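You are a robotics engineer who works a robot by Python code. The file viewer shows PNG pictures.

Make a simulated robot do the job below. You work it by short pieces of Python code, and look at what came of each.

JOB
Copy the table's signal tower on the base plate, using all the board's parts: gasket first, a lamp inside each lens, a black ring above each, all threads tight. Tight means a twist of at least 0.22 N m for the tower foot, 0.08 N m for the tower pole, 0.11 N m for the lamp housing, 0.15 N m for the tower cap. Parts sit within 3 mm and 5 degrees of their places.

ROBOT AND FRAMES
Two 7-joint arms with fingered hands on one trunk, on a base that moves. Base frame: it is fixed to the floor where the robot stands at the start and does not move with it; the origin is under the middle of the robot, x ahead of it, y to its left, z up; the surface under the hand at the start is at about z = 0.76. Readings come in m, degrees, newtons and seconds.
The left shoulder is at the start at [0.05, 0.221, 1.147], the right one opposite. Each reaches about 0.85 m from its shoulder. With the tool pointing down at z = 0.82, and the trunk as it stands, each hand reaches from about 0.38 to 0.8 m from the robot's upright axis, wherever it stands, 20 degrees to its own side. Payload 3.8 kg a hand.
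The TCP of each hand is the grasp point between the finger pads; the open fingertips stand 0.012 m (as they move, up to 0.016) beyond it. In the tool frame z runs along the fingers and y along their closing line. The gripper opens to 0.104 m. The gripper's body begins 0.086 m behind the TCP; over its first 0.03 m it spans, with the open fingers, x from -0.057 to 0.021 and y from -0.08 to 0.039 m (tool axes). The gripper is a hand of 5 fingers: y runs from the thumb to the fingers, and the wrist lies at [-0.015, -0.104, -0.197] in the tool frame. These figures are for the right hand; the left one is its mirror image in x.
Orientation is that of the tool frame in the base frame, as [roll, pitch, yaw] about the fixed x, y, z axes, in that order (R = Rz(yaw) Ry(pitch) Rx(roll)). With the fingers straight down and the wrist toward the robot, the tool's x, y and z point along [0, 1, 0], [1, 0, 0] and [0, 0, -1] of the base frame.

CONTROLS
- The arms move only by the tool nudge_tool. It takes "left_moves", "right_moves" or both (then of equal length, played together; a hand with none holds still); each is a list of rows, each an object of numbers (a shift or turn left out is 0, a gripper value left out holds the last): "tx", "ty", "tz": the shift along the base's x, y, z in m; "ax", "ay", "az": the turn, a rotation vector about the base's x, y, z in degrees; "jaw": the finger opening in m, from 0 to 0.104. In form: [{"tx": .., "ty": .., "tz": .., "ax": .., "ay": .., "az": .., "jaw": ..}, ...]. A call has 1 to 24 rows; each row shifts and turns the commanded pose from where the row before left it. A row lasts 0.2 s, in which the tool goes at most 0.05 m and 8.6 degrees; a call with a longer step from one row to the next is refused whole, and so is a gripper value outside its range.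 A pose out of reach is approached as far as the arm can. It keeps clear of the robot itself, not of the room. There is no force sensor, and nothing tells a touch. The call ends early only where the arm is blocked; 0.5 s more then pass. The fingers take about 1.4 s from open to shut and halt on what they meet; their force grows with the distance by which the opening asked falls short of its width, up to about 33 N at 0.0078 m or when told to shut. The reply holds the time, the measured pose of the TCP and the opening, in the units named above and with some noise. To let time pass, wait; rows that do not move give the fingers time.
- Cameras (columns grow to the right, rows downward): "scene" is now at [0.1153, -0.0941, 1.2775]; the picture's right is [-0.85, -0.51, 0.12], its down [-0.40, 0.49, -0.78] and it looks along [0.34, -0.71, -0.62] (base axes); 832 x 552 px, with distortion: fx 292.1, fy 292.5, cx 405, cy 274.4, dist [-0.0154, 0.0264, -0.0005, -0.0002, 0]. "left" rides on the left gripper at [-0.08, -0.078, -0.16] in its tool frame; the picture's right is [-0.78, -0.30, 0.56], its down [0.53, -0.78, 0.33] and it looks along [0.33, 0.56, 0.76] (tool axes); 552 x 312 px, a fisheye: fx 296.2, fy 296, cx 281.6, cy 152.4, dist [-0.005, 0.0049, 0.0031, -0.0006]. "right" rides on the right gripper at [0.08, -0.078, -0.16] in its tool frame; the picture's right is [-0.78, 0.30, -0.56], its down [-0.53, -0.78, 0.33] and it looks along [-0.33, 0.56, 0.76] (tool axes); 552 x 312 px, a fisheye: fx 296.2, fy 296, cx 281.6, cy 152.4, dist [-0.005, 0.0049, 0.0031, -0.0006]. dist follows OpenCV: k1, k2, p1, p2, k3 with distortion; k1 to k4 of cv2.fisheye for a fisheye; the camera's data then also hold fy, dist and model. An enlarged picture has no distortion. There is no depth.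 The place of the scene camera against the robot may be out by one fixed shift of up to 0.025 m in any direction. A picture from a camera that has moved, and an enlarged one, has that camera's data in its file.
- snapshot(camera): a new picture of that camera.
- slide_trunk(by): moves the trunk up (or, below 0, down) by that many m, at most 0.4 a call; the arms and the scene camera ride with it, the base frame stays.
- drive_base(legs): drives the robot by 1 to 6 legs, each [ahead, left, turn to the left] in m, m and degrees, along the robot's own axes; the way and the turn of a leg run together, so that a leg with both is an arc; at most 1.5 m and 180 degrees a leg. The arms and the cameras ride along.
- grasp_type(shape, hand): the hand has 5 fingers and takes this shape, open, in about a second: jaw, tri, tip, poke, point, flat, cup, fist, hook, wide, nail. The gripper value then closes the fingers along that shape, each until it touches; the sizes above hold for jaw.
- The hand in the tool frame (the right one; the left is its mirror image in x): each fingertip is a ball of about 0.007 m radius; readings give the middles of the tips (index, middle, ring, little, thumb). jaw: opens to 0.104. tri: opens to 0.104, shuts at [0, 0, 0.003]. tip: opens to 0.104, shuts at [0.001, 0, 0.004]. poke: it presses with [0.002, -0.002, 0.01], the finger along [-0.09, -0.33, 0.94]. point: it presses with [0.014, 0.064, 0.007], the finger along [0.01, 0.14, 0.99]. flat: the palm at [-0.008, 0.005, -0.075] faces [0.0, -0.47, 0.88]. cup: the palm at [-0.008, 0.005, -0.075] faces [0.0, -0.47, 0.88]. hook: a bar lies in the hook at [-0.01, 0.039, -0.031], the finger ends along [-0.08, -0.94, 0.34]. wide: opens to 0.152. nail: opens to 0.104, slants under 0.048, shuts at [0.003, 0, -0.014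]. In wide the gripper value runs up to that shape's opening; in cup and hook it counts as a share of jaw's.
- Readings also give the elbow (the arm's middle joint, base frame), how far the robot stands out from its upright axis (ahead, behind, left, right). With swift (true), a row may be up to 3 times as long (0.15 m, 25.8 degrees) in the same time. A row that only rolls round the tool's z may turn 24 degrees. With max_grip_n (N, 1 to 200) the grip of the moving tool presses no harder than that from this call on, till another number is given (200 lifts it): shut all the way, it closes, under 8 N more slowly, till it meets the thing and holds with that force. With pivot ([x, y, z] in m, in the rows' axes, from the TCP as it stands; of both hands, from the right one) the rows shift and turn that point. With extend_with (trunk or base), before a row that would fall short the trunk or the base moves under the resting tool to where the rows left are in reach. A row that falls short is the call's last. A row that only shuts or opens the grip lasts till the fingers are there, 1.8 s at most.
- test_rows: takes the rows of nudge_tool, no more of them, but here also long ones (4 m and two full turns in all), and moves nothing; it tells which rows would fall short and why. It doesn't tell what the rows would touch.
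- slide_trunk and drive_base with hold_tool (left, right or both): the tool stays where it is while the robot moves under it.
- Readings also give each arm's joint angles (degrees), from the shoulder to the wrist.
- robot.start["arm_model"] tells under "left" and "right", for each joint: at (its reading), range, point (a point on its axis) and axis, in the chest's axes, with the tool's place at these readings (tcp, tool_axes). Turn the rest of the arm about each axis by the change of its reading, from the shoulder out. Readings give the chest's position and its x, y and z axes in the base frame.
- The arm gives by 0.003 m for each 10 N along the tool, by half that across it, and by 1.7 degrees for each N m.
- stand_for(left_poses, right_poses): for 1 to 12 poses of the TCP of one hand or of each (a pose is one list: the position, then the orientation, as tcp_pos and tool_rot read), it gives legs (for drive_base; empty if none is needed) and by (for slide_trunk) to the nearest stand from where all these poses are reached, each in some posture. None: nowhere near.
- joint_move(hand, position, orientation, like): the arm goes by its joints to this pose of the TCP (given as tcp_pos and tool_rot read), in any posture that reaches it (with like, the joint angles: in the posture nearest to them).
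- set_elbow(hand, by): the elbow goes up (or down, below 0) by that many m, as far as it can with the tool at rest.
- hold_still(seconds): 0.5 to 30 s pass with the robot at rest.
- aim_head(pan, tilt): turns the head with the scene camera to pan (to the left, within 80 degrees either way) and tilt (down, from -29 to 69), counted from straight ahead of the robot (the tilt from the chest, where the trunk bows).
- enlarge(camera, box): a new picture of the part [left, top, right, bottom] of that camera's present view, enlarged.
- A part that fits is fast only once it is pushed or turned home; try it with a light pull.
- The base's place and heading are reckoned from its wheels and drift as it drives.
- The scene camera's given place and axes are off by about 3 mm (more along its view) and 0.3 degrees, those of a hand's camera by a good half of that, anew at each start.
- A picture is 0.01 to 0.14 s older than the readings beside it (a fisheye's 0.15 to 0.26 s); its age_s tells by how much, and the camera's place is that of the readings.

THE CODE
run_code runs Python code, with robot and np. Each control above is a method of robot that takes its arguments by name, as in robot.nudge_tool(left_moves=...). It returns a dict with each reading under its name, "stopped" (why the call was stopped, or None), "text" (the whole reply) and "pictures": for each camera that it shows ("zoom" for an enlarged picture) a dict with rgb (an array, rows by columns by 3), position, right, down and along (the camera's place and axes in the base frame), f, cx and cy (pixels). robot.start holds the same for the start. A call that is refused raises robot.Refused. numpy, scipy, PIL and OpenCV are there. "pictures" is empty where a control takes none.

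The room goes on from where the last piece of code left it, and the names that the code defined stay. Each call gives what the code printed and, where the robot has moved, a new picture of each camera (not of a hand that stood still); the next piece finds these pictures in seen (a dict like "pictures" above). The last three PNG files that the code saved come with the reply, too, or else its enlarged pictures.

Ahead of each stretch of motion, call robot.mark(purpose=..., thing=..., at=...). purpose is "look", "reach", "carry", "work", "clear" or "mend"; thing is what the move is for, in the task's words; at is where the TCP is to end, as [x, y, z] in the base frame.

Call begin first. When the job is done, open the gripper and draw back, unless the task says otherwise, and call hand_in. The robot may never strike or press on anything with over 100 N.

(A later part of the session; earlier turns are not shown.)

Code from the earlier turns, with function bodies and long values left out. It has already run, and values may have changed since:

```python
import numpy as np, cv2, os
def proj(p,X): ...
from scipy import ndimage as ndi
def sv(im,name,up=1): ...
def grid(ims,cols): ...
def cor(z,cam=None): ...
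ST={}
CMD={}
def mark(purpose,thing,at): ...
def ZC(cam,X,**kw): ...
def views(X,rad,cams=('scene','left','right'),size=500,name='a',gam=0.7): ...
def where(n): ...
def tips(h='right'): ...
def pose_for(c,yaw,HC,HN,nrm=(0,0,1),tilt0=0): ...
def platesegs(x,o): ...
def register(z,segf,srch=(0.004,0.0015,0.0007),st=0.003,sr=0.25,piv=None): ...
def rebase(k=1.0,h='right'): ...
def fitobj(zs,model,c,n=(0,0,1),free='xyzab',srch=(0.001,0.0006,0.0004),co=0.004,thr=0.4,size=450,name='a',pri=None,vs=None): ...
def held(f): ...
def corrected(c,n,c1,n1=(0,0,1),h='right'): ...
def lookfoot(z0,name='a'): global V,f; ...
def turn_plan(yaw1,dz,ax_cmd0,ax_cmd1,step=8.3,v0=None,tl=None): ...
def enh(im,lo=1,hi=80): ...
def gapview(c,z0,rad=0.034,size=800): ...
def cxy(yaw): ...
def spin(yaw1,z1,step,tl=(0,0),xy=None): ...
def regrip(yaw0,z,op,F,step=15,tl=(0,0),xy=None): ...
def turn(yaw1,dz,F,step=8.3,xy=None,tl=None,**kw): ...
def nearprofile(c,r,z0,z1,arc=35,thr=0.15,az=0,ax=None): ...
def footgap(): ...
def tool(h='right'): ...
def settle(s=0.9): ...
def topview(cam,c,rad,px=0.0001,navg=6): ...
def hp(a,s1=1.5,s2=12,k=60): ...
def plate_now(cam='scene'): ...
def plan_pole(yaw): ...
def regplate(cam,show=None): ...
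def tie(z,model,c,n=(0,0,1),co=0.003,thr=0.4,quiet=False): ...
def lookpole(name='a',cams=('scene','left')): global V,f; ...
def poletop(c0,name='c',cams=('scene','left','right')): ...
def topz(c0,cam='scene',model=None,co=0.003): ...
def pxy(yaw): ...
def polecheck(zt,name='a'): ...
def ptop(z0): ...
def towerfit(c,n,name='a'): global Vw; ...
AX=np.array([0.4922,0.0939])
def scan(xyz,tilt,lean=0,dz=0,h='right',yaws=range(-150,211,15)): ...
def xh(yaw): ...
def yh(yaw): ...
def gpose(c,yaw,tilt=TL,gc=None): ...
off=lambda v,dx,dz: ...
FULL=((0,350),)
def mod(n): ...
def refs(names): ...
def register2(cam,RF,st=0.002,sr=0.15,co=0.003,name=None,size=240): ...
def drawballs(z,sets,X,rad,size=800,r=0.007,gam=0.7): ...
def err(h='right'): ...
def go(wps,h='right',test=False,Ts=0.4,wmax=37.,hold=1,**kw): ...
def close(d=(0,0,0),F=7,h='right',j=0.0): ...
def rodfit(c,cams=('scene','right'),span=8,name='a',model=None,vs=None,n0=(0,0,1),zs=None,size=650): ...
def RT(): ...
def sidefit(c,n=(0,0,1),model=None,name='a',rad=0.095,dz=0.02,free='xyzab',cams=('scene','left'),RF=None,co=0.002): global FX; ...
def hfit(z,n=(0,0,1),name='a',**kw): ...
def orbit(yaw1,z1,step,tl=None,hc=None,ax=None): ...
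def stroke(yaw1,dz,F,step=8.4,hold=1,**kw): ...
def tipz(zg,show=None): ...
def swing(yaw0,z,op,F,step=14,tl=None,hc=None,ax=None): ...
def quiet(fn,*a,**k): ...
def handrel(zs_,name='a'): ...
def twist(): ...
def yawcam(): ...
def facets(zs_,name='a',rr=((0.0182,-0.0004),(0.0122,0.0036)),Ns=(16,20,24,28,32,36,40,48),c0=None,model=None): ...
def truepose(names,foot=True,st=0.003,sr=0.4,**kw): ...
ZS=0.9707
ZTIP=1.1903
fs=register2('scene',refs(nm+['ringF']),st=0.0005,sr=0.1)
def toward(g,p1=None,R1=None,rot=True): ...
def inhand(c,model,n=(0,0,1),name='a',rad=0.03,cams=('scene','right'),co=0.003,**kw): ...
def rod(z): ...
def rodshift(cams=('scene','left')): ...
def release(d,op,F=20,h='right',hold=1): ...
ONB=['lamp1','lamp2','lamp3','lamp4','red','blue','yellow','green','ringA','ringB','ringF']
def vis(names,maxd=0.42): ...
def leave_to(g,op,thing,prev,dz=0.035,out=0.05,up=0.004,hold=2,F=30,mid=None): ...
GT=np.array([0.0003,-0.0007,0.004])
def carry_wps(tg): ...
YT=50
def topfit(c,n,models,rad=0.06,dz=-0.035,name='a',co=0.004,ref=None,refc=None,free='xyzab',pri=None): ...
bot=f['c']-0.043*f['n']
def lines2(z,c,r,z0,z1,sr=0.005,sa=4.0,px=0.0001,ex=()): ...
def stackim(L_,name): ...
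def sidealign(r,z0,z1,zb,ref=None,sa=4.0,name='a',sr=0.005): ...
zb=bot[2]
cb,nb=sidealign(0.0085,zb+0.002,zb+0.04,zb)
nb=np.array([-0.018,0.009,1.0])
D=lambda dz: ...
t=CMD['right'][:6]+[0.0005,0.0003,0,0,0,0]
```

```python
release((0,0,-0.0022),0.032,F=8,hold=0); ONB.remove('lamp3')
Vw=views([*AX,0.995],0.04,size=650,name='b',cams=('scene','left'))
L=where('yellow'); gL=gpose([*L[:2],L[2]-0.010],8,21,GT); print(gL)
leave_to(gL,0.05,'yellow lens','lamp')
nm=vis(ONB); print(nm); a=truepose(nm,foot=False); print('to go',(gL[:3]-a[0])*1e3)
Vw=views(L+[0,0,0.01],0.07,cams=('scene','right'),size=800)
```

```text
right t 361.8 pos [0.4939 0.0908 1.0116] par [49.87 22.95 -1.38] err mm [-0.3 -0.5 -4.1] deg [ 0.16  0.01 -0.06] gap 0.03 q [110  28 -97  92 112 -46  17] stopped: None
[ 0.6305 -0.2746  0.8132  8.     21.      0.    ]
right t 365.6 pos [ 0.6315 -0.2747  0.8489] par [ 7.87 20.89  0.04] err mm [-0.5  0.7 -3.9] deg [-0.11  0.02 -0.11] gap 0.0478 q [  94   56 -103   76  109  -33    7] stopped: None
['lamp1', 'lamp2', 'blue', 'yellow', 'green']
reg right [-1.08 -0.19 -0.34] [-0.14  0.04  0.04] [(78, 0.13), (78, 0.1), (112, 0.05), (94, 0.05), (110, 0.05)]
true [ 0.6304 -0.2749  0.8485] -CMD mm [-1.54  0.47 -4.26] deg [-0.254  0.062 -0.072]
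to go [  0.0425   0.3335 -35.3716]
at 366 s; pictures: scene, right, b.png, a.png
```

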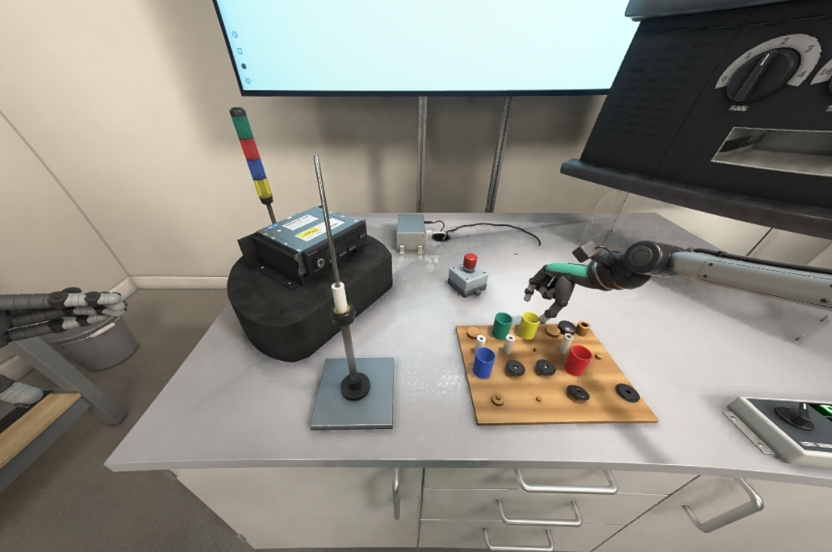

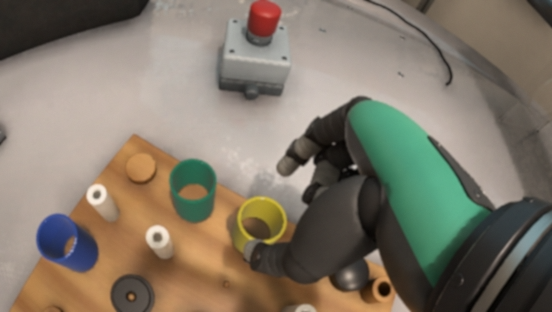

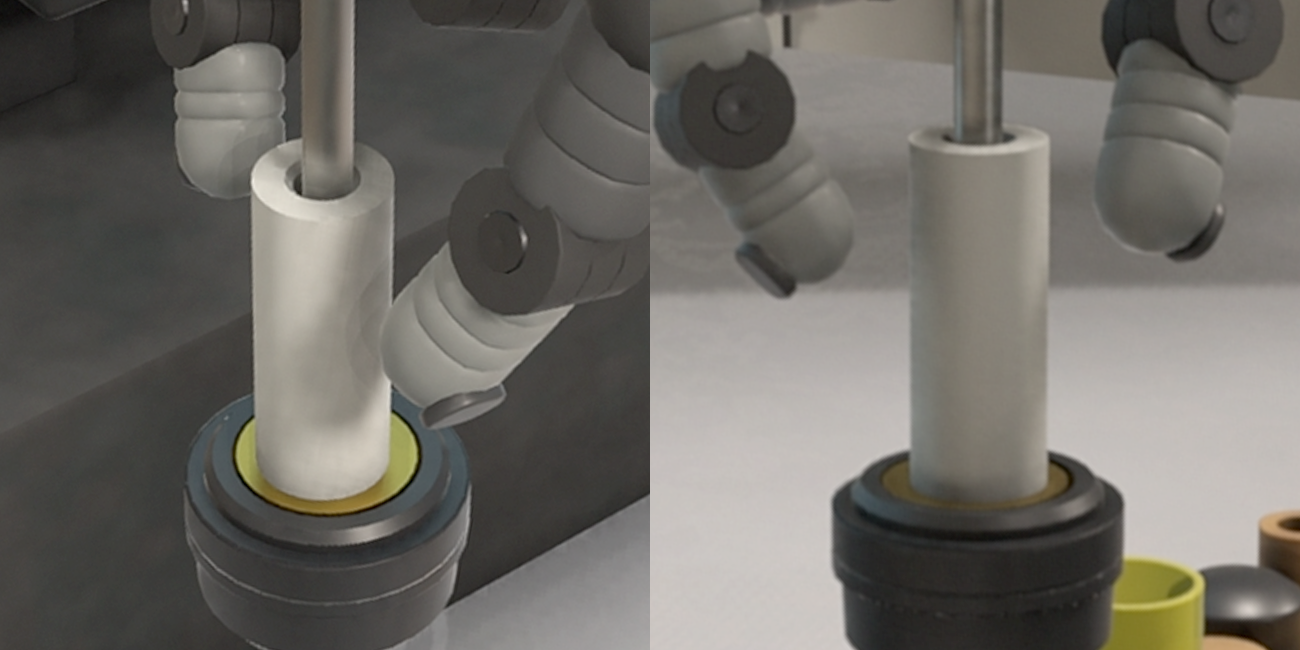

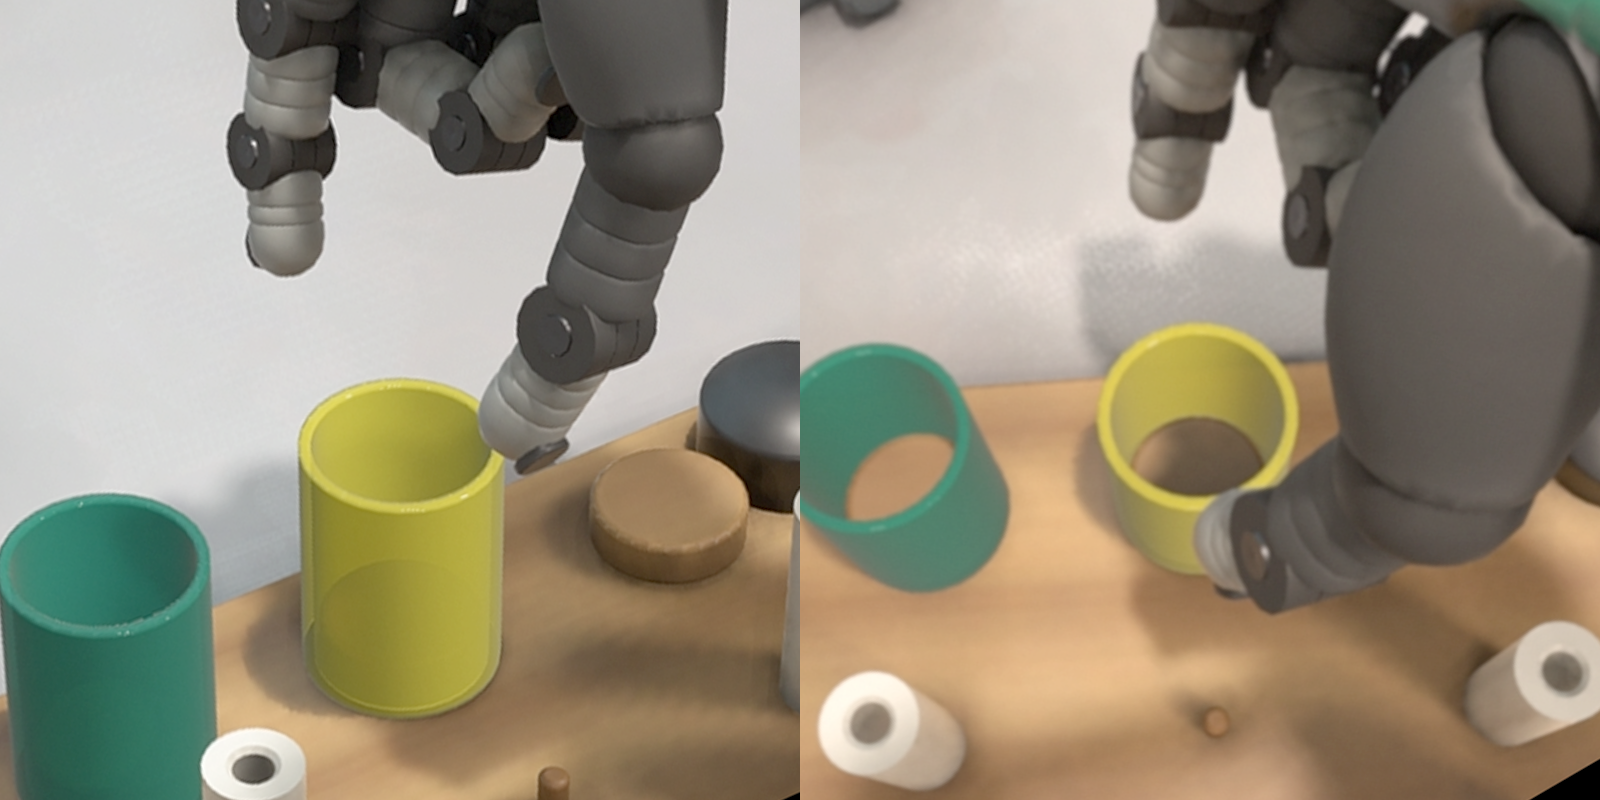

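```python
t=toward(gL,*a)
go([(t,0.25,None)],hold=0)
close(F=4)
MLe=[('c',0,0.0181,((95,265),)),('c',0,0.0157,FULL),('s',0.0182,-0.045,-0.018)]
f,HC,HN=inhand(L,MLe,rad=0.05,name='b')
```

```text
right t 367.1 pos [ 0.6302 -0.2753  0.813 ] par [ 7.81 20.88 -0.  ] err mm [-1.8 -0.3 -4.4] deg [-0.29  0.03 -0.24] gap 0.0478 q [  88   55 -102   72  111  -30    4] stopped: None
right t 368.6 pos [ 0.6299 -0.2754  0.813 ] par [ 7.81 20.86  0.01] err mm [-2.1 -0.3 -4.4] deg [-0.32  0.03 -0.24] gap 0.0314 q [  88   55 -102   73  110  -30    4] stopped: None
[[-0.0006  0.0228  0.0039]
 [-0.0088 -0.0044 -0.0518]
 [-0.0001 -0.024   0.0036]] [0.8092 0.8583 0.8096]
fit [ 0.6283 -0.2725  0.8218] lean deg [-0.96  0.32] scene n148 r0.06 d[-0.1  0.  -0. ] | right n150 r0.10 d[ 0.8 -0.3  0.5]
in hand [ 5.8  -0.48 -7.7 ] [ 0.3633 -0.0159 -0.9315]
at 369 s; pictures: scene, right, b.png
```

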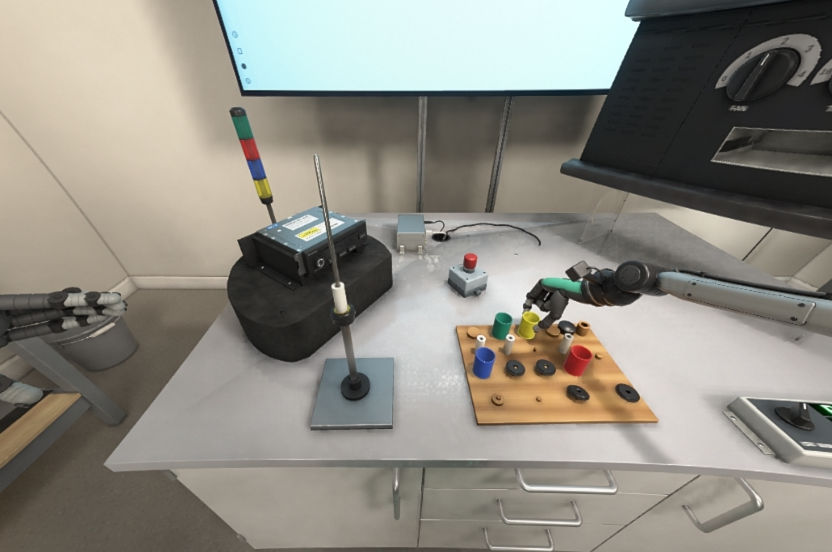

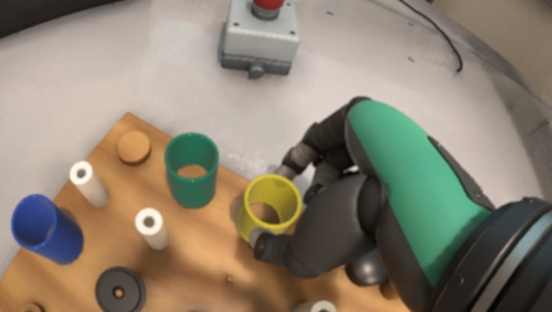

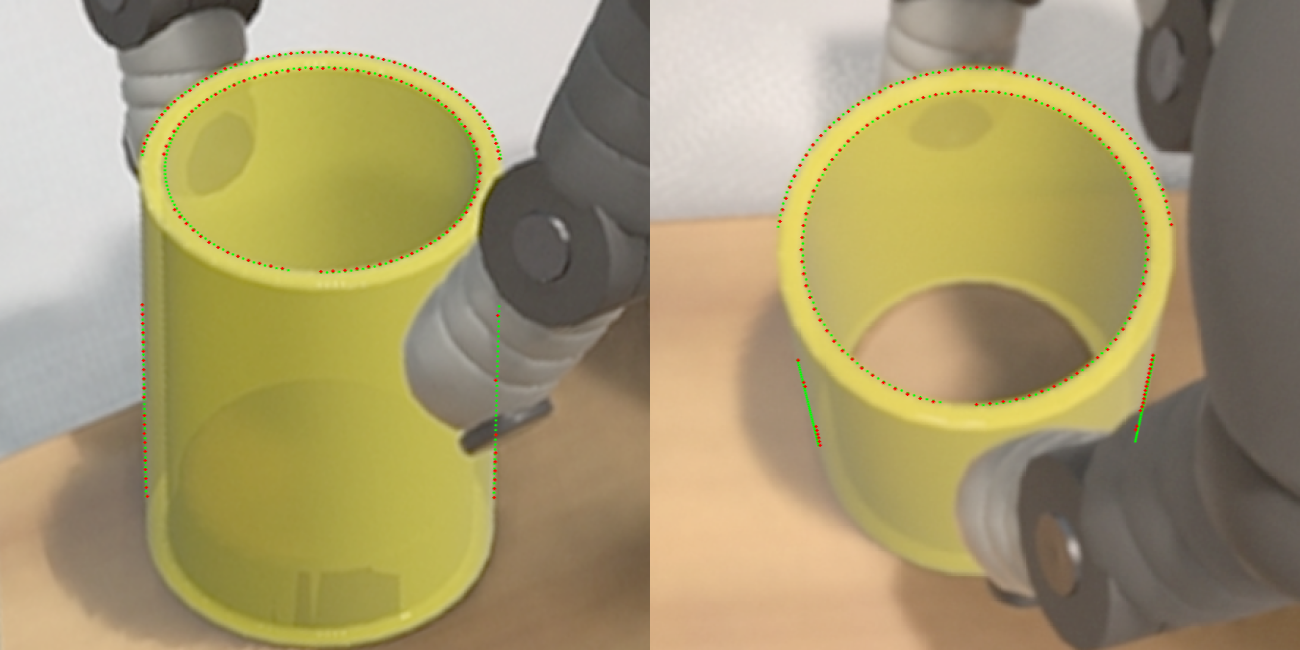

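```python
def lift_carry(tg,thing,end,slow=0.014,up=0.06):
    v=CMD['right'][:6].copy(); e=np.r_[-0.0003,0.0003,err()[2],0,0,0]; tg=tg-e
    w0=v+[0,0,slow,0,0,0]; w1=v+[0,0,up,0,0,0]; w1[4:]=tg[4:]; w2=np.r_[tg[0],tg[1]-0.08,tg[2]+0.01,tg[3]-0.12*(tg[3]-v[3]),tg[4:]]
    mark('carry',thing,end); return go([(w0,0.15,None),(w1,0.6,None),(w1+[0,0.02,0.04,0.08*(tg[3]-v[3]),0,0],0.9,None),(w2,1,None),(tg+[0,0,0.006,0,0,0],0.6,None),(tg,0.15,None)],hold=2,Ts=0.45)
LH=0.049
tg=pose_for(rod(ZTIP+LH+0.012),YT,HC,HN,tilt0=21); print(tg)
lift_carry(tg,'yellow lens',[*AX,1.011]); ONB.remove('yellow')
p,R=tool(); c=p+R@HC; zb=c[2]-LH; cb,nb=sidealign(0.0182,zb+0.002,zb+0.03,zb,sr=0.007)
Vw=views([*AX,1.22],0.05,size=650,name='b')
```

```text
[ 0.4954  0.0925  1.242  50.     21.3055  0.9793]
right t 374.3 pos [0.4938 0.0939 1.2422] par [49.99 21.36  0.87] err mm [-1.8  1.7 -4.2] deg [ 0.11 -0.02 -0.05] gap 0.0309 q [126  16 -85  66 126 -73  13] stopped: None
scene off mm -0.64 lean -0.4 ref 0.15 score 1.68 0.95
left off mm -1.06 lean 0.05 ref 0.95 score 1.2 1.27
offset mm [0.76 0.88] lean deg [-0.23  0.35]
at 374 s; pictures: scene, right, a.png, b.png
```

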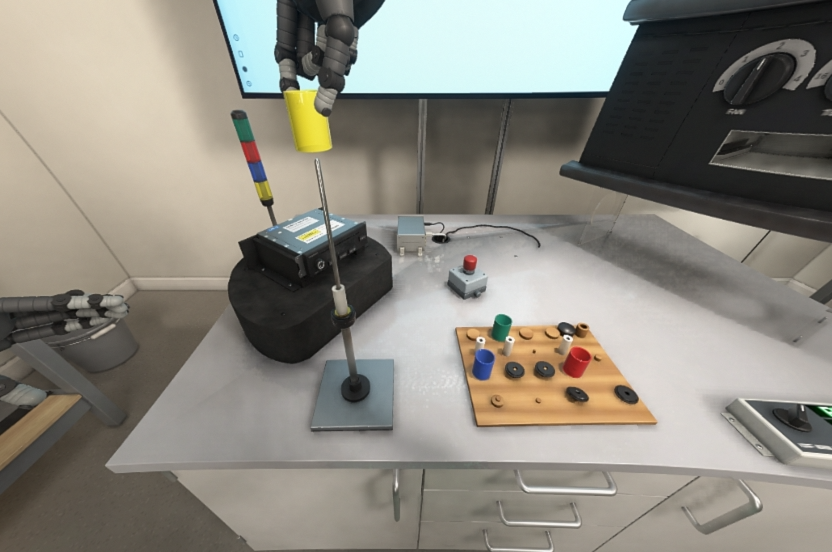

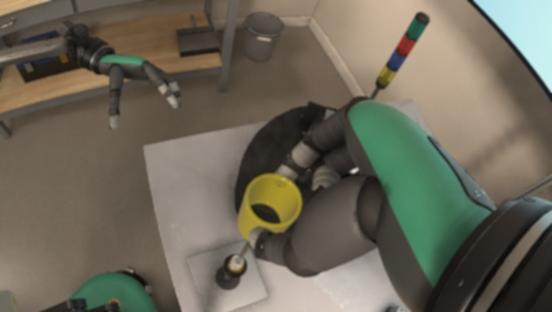

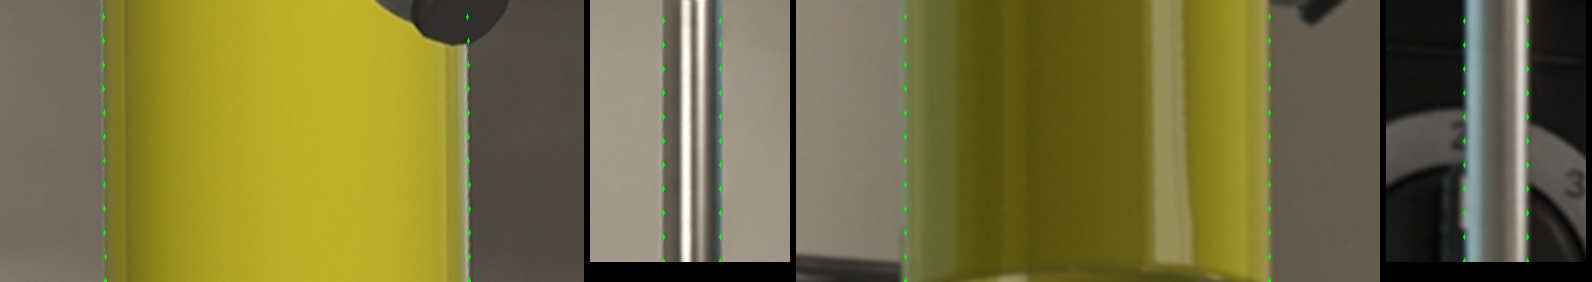

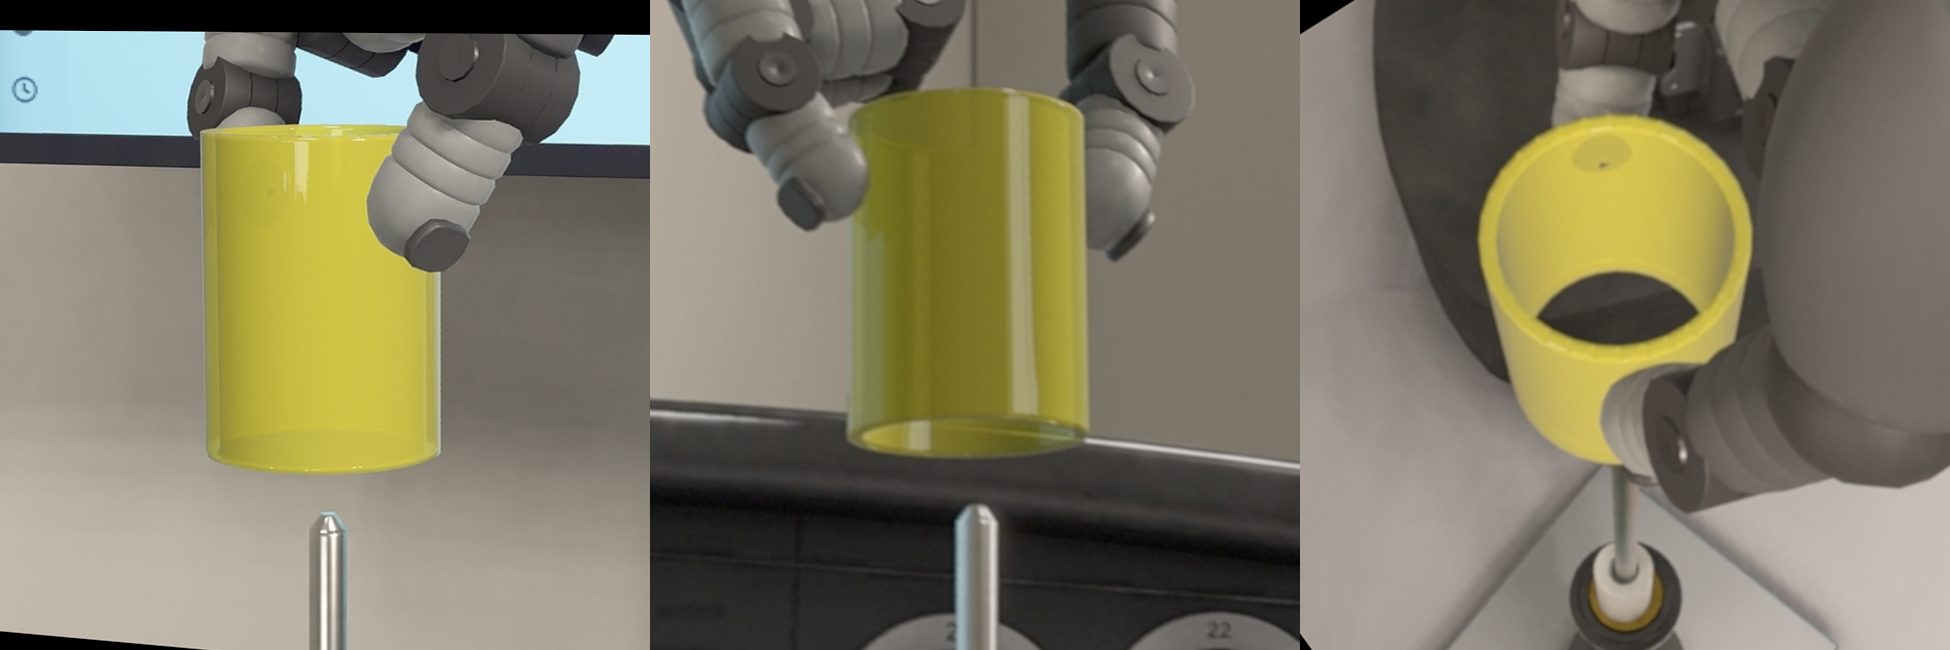

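```python
zb=1.2008; t=corrected(np.r_[cb[:2],zb],nb,np.r_[rod(0.98)[:2],zb])
go([(D(-0.02),0.3,None),(D(-0.17),0.7,None),(D(-0.21),0.35,None),(D(-0.2225),0.12,None)],hold=2)
zb-=0.2225; cb,nb=sidealign(0.0182,zb+0.004,zb+0.028,zb,ref=(0.0182,ZS-0.008,ZS-0.001))
Vw=views([*AX,0.99],0.04,size=700,name='b',cams=('scene','left'))
```

```text
right t 377.9 pos [0.4937 0.0906 1.0198] par [50.17 21.73  0.52] err mm [-1.  -0.5 -4.1] deg [ 0.25 -0.17 -0.  ] gap 0.0306 q [110  26 -98  90 114 -48  15] stopped: None
scene off mm 0.95 lean -0.7 ref 0.45 score 1.41 1.41
left off mm 0.28 lean 0.8 ref 0.8 score 1.74 1.83
offset mm [ 0.15 -0.94] lean deg [-1.09  0.41]
at 378 s; pictures: scene, right, b.png
```

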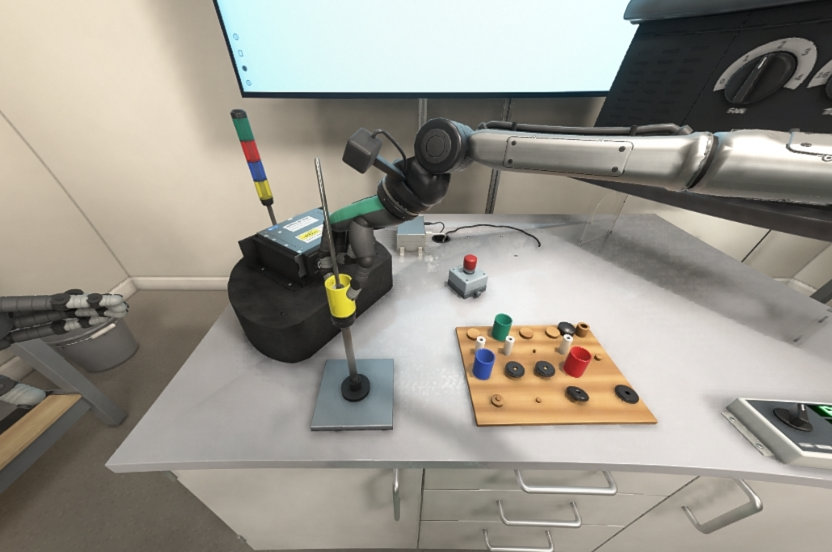

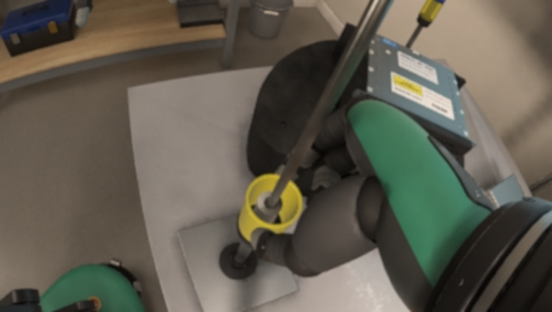

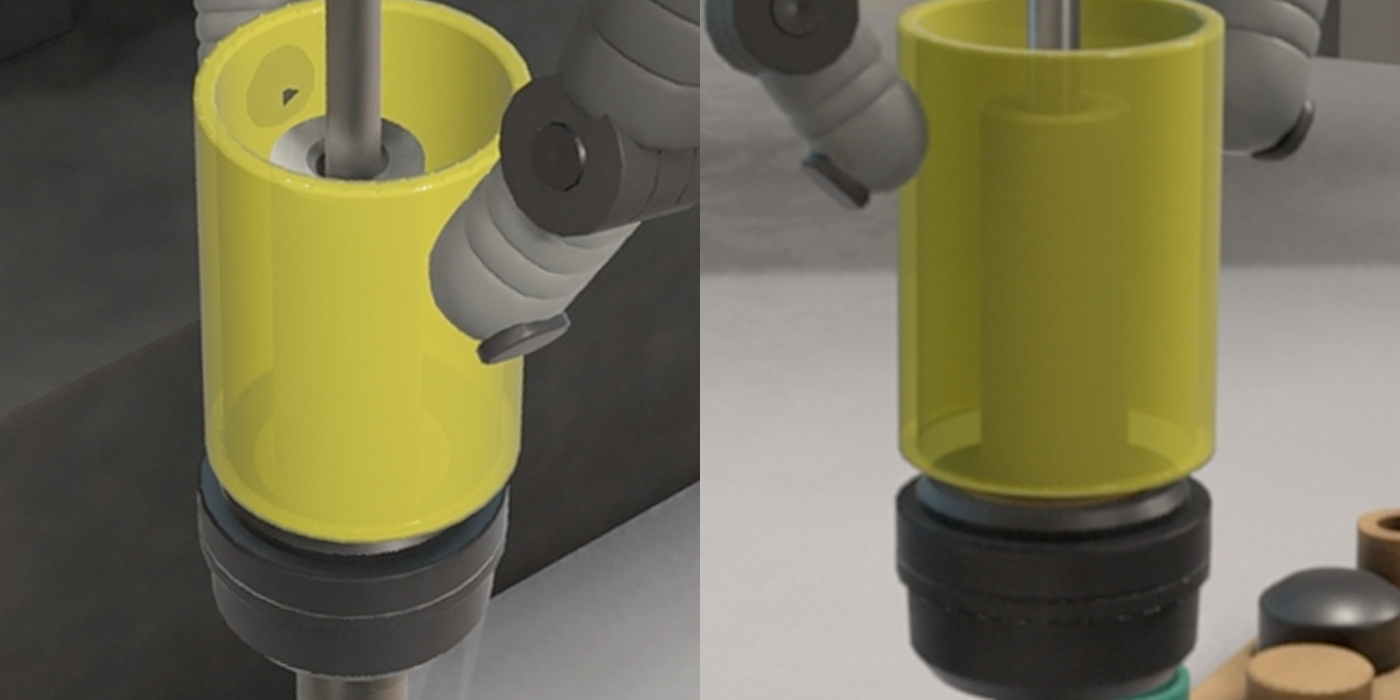

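```python
t=corrected(np.r_[cb[:2],0.977],nb*[0.7,0.7,1],np.r_[rod(0.977)[:2],0.977])
go([(D(-0.001),0.05,None),(D(-0.0068),0.05,None)],hold=2)
Vw=views([*AX,0.99],0.04,size=700,name='b',cams=('scene','left')); rodshift()
```

```text
right t 379.8 pos [0.4936 0.0912 1.014 ] par [49.95 22.42  1.23] err mm [-1.6 -0.6 -3.1] deg [-0.1   0.02  0.05] gap 0.0306 q [109  26 -97  89 114 -48  14] stopped: None
rod top aside mm {'scene': 0.22, 'left': 0.25}
at 380 s; pictures: scene, right, b.png
```

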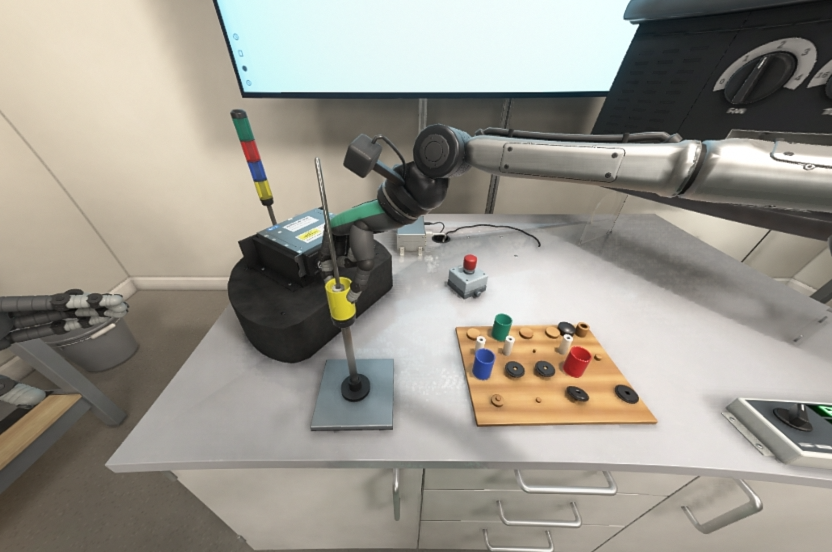

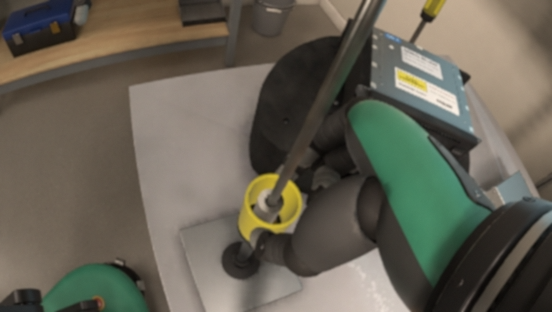

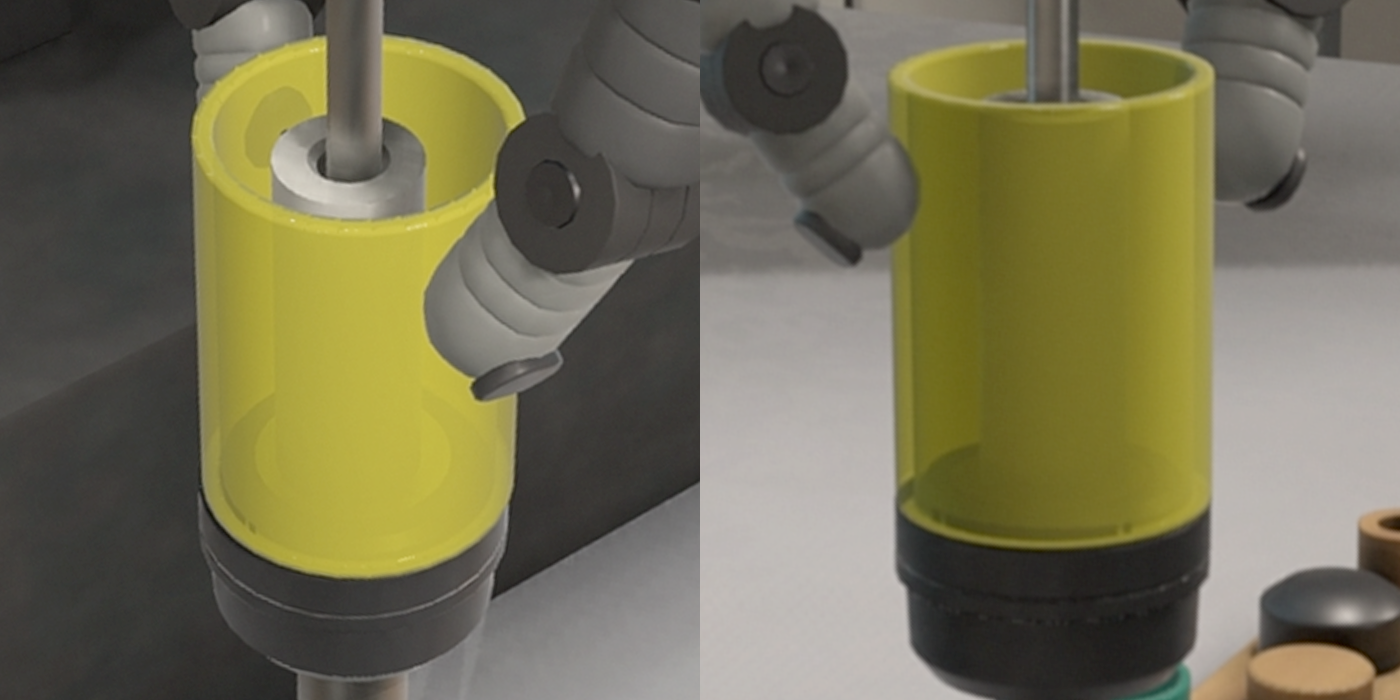

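```python
release((0,0,0),0.052,F=8,hold=0)
Vw=views([*AX,0.995],0.04,size=650,name='b',cams=('scene','left'))
L=where('ringA'); gL=gpose([*L[:2],L[2]-0.0009+0.0004],-35,21,GT); print(L,gL)
leave_to(gL,0.048,'black ring','yellow lens',dz=0.03,up=0.006)
nm=vis(ONB); print(nm); a=truepose(nm,foot=False); print('to go',(gL[:3]-a[0])*1e3)
Vw=views(L+[0,0,0.01],0.07,cams=('scene','right'),size=800)
```

```text
right t 381.5 pos [0.4937 0.0912 1.0137] par [49.94 22.42  1.25] err mm [-1.5 -0.6 -3.4] deg [-0.12  0.02  0.04] gap 0.0512 q [109  26 -97  89 114 -48  14] stopped: None
[ 0.5285 -0.2151  0.7827] [  0.5281  -0.2169   0.7858 -35.      21.       0.    ]
right t 385.6 pos [ 0.5285 -0.2183  0.8147] par [-34.95  21.2   -0.08] err mm [-1.1 -0.5 -4.9] deg [ 0.12 -0.17  0.03] gap 0.0476 q [ 100   61 -120  117   30  -57  125] stopped: None
['lamp1', 'lamp2', 'blue', 'green', 'ringA']
reg right [-0.62  0.98 -0.63] [ 0.07 -0.04  0.06] [(77, 0.08), (63, 0.16), (109, 0.04), (112, 0.04), (46, 0.05)]
true [ 0.5278 -0.2173  0.8141] -CMD mm [-1.74  0.43 -5.58] deg [ 0.188 -0.216  0.09 ]
to go [  0.2433   0.3673 -28.3105]
at 386 s; pictures: scene, right, b.png, a.png
```

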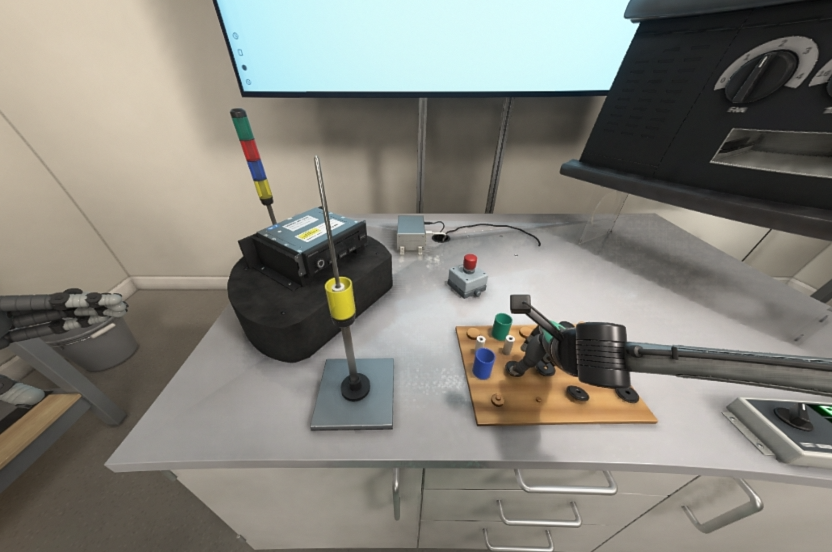

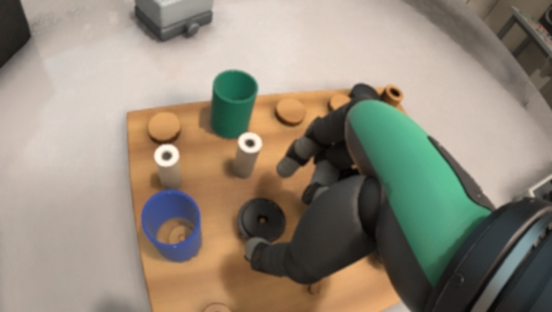

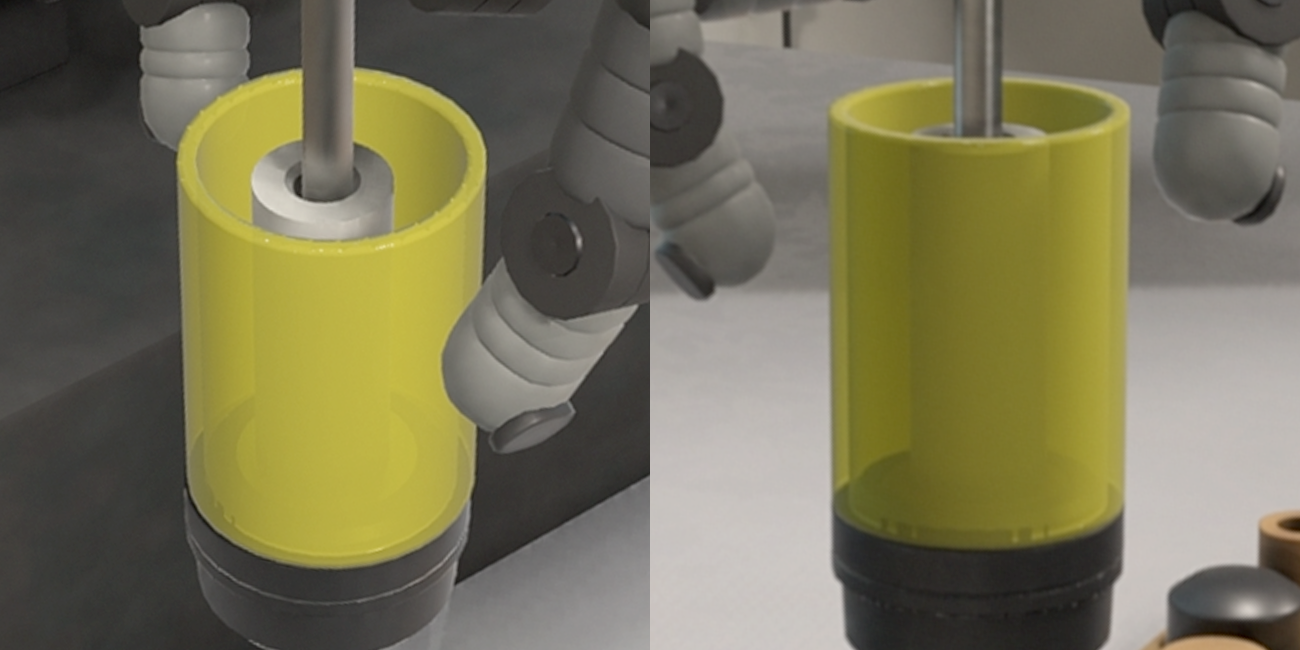

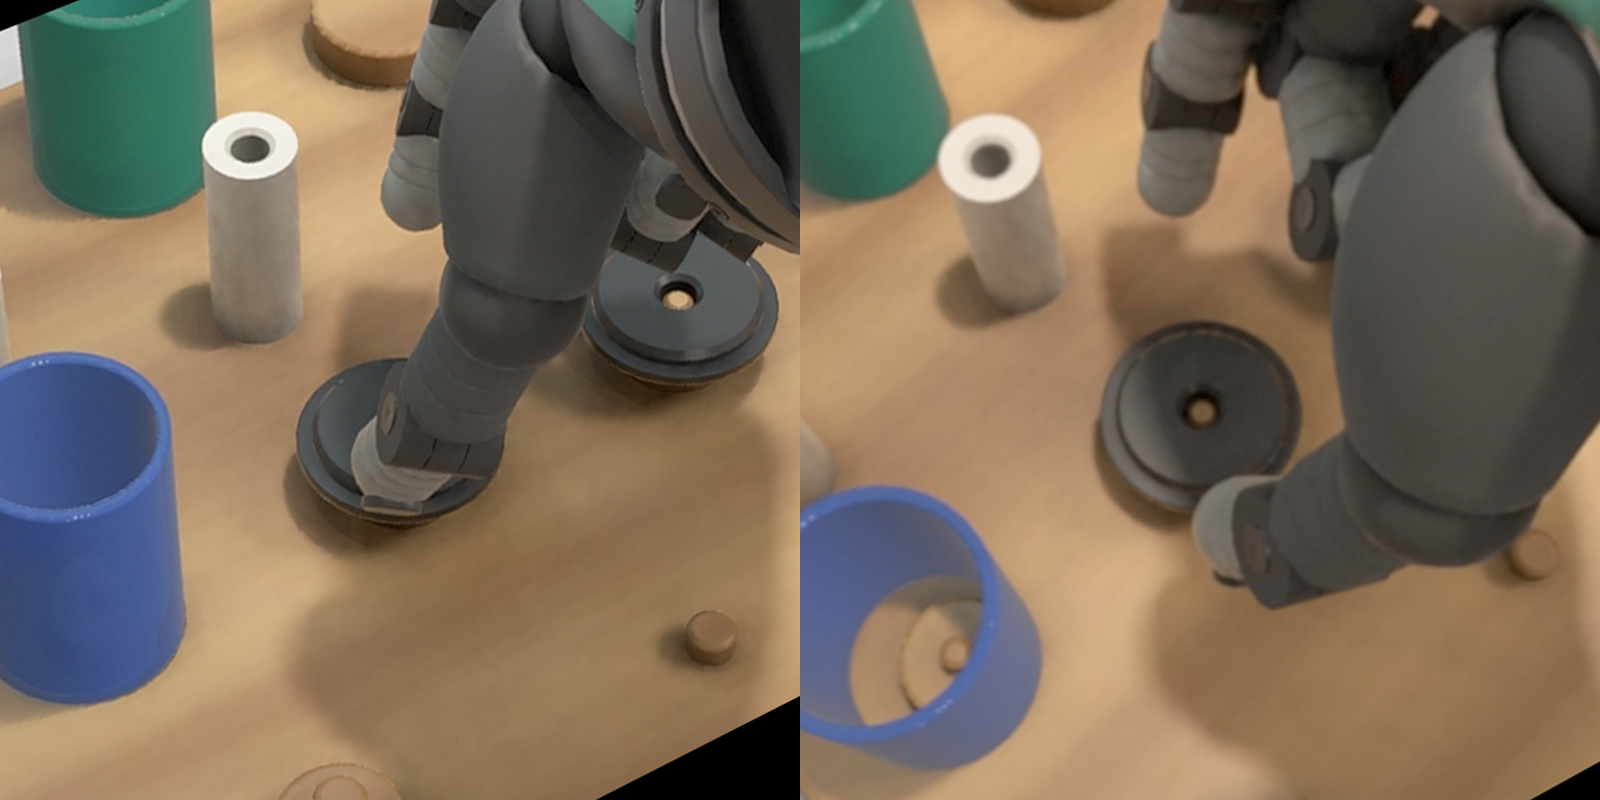

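```python
GT=np.array([0.0002,-0.0006,0.0038]); gL=gpose([*L[:2],0.7821],-35,21,GT)
t=toward(gL,*a)
go([(D(0.006),0.2,0.044),(t,0.08,None)],hold=2)
a=truepose(vis(ONB),foot=False); print('to go',(gL[:3]-a[0])*1e3)
T0=a[0]+np.array([[0.0002,0.029,0.0036],[0.0002,-0.03,0.0034]])@a[1].T; print(T0)
z=ZC('scene',L); zr=ZC('right',L,half=70)
sv(grid([drawballs(fs(z),[(T0,(255,0,0))],L,0.04),drawballs(zr,[(tips()[[0,4]],(0,255,0))],L,0.04)],2),'a')
```

```text
right t 387.5 pos [ 0.5273 -0.2167  0.7868] par [-34.9   21.12  -0.19] err mm [-2.6  0.5 -4.3] deg [ 0.13 -0.37  0.1 ] gap 0.0444 q [  98   58 -122  114   26  -55  129] stopped: None
reg right [0.88 0.13 0.07] [ 0.14 -0.05  0.07] [(79, 0.09), (61, 0.16), (112, 0.05), (112, 0.03), (46, 0.07)]
true [ 0.5282 -0.2166  0.7869] -CMD mm [-1.69  0.58 -4.27] deg [ 0.27  -0.416  0.167]
to go [-0.0557 -0.1476 -1.3055]
[[ 0.5528 -0.232   0.7837]
 [ 0.5044 -0.1983  0.7837]]
at 388 s; pictures: scene, right, a.png
```

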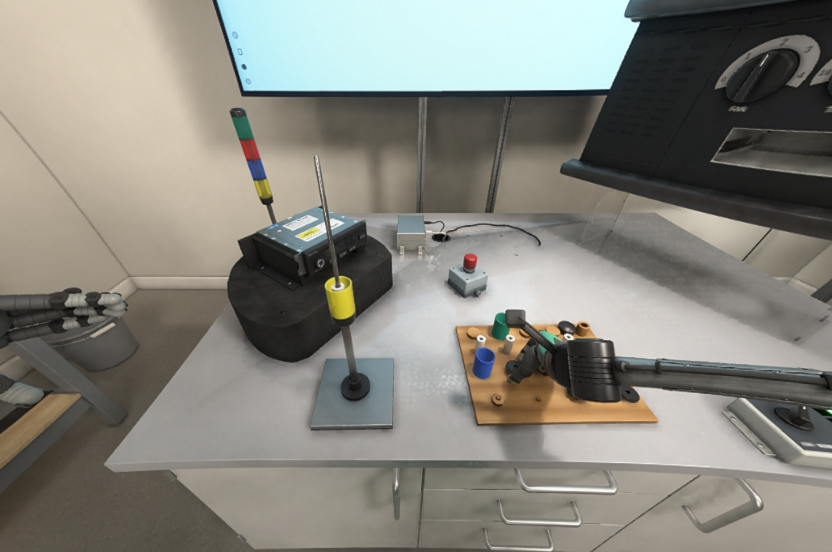

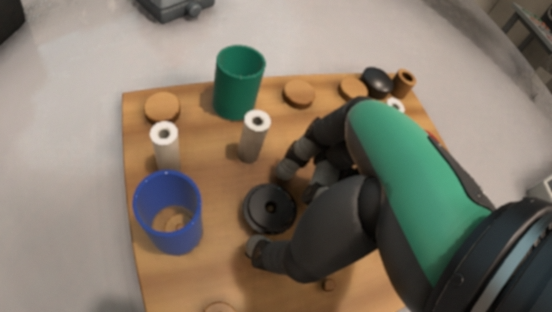

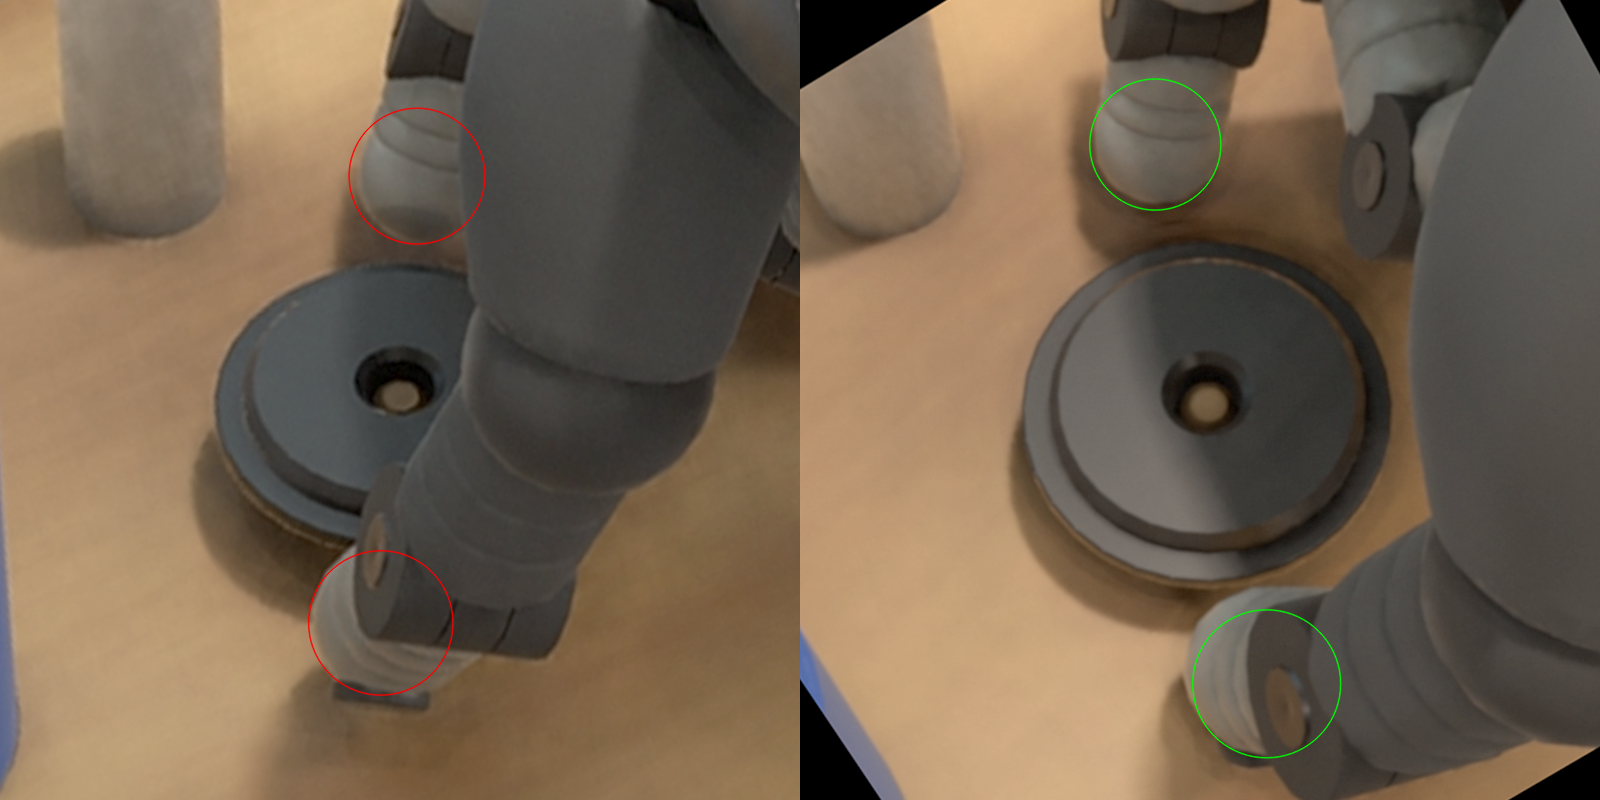

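```python
close((0,0,-0.0016),3)
MRg=[('c',0,0.0183,((70,150),(210,290))),('c',-0.0017,0.0183,((-70,-20),(20,70))),('c',0.0027,0.0045,FULL),('c',0.0027,0.0138,((-80,80),))]
f,HC,HN=inhand(L,MRg,rad=0.035,name='b',co=0.002)
mark('carry','black ring',[*AX,1.025])
v=CMD['right'][:6].copy(); go([(v+[0,0,0.008,0,0,0],0.1,None),(v+[0,0,0.045,0,0,0],0.4,None)],hold=2)
p,R=tool(); f,HC,HN=inhand(p+R@HC,MRg,R@HN,rad=0.035); print(ST['right_fingertips'])
```

```text
right t 389.0 pos [ 0.5269 -0.2172  0.785 ] par [-34.93  21.11  -0.21] err mm [-3.   0.  -4.5] deg [ 0.11 -0.37  0.06] gap 0.0348 q [  98   58 -122  114   26  -55  129] stopped: None
[[-0.0003  0.0234  0.003 ]
 [-0.0096 -0.0043 -0.0497]
 [-0.0006 -0.0237  0.0036]] [0.7822 0.8279 0.7814]
fit [ 0.5281 -0.2149  0.7845] lean deg [-0.83  2.95] scene n79 r0.08 d[0. 0. 0.] | right n91 r0.07 d[-0.2 -0.4 -0.3]
in hand [ 1.67 -0.28  1.62] [ 0.3912 -0.038  -0.9195]
right t 390.7 pos [ 0.5273 -0.2166  0.8303] par [-34.95  21.12  -0.16] err mm [-2.5  0.6 -4.3] deg [ 0.14 -0.34  0.05] gap 0.0327 q [ 105   61 -122  119   33  -58  124] stopped: None
fit [ 0.5285 -0.2154  0.8287] lean deg [-1.38  3.44] scene n90 r0.14 d[ 0. -0.  0.] | right n94 r0.10 d[-0.   0.4 -0.3]
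in hand [1.19 0.09 2.5 ] [ 0.3925 -0.0515 -0.9183]
[[-0.0003, 0.0234, 0.003], [-0.0089, -0.0048, -0.0525], [-0.0253, -0.0063, -0.0613], [-0.0359, -0.0071, -0.0668], [0.0001, -0.0251, 0.002]]
at 391 s; pictures: scene, right, b.png, a.png
```

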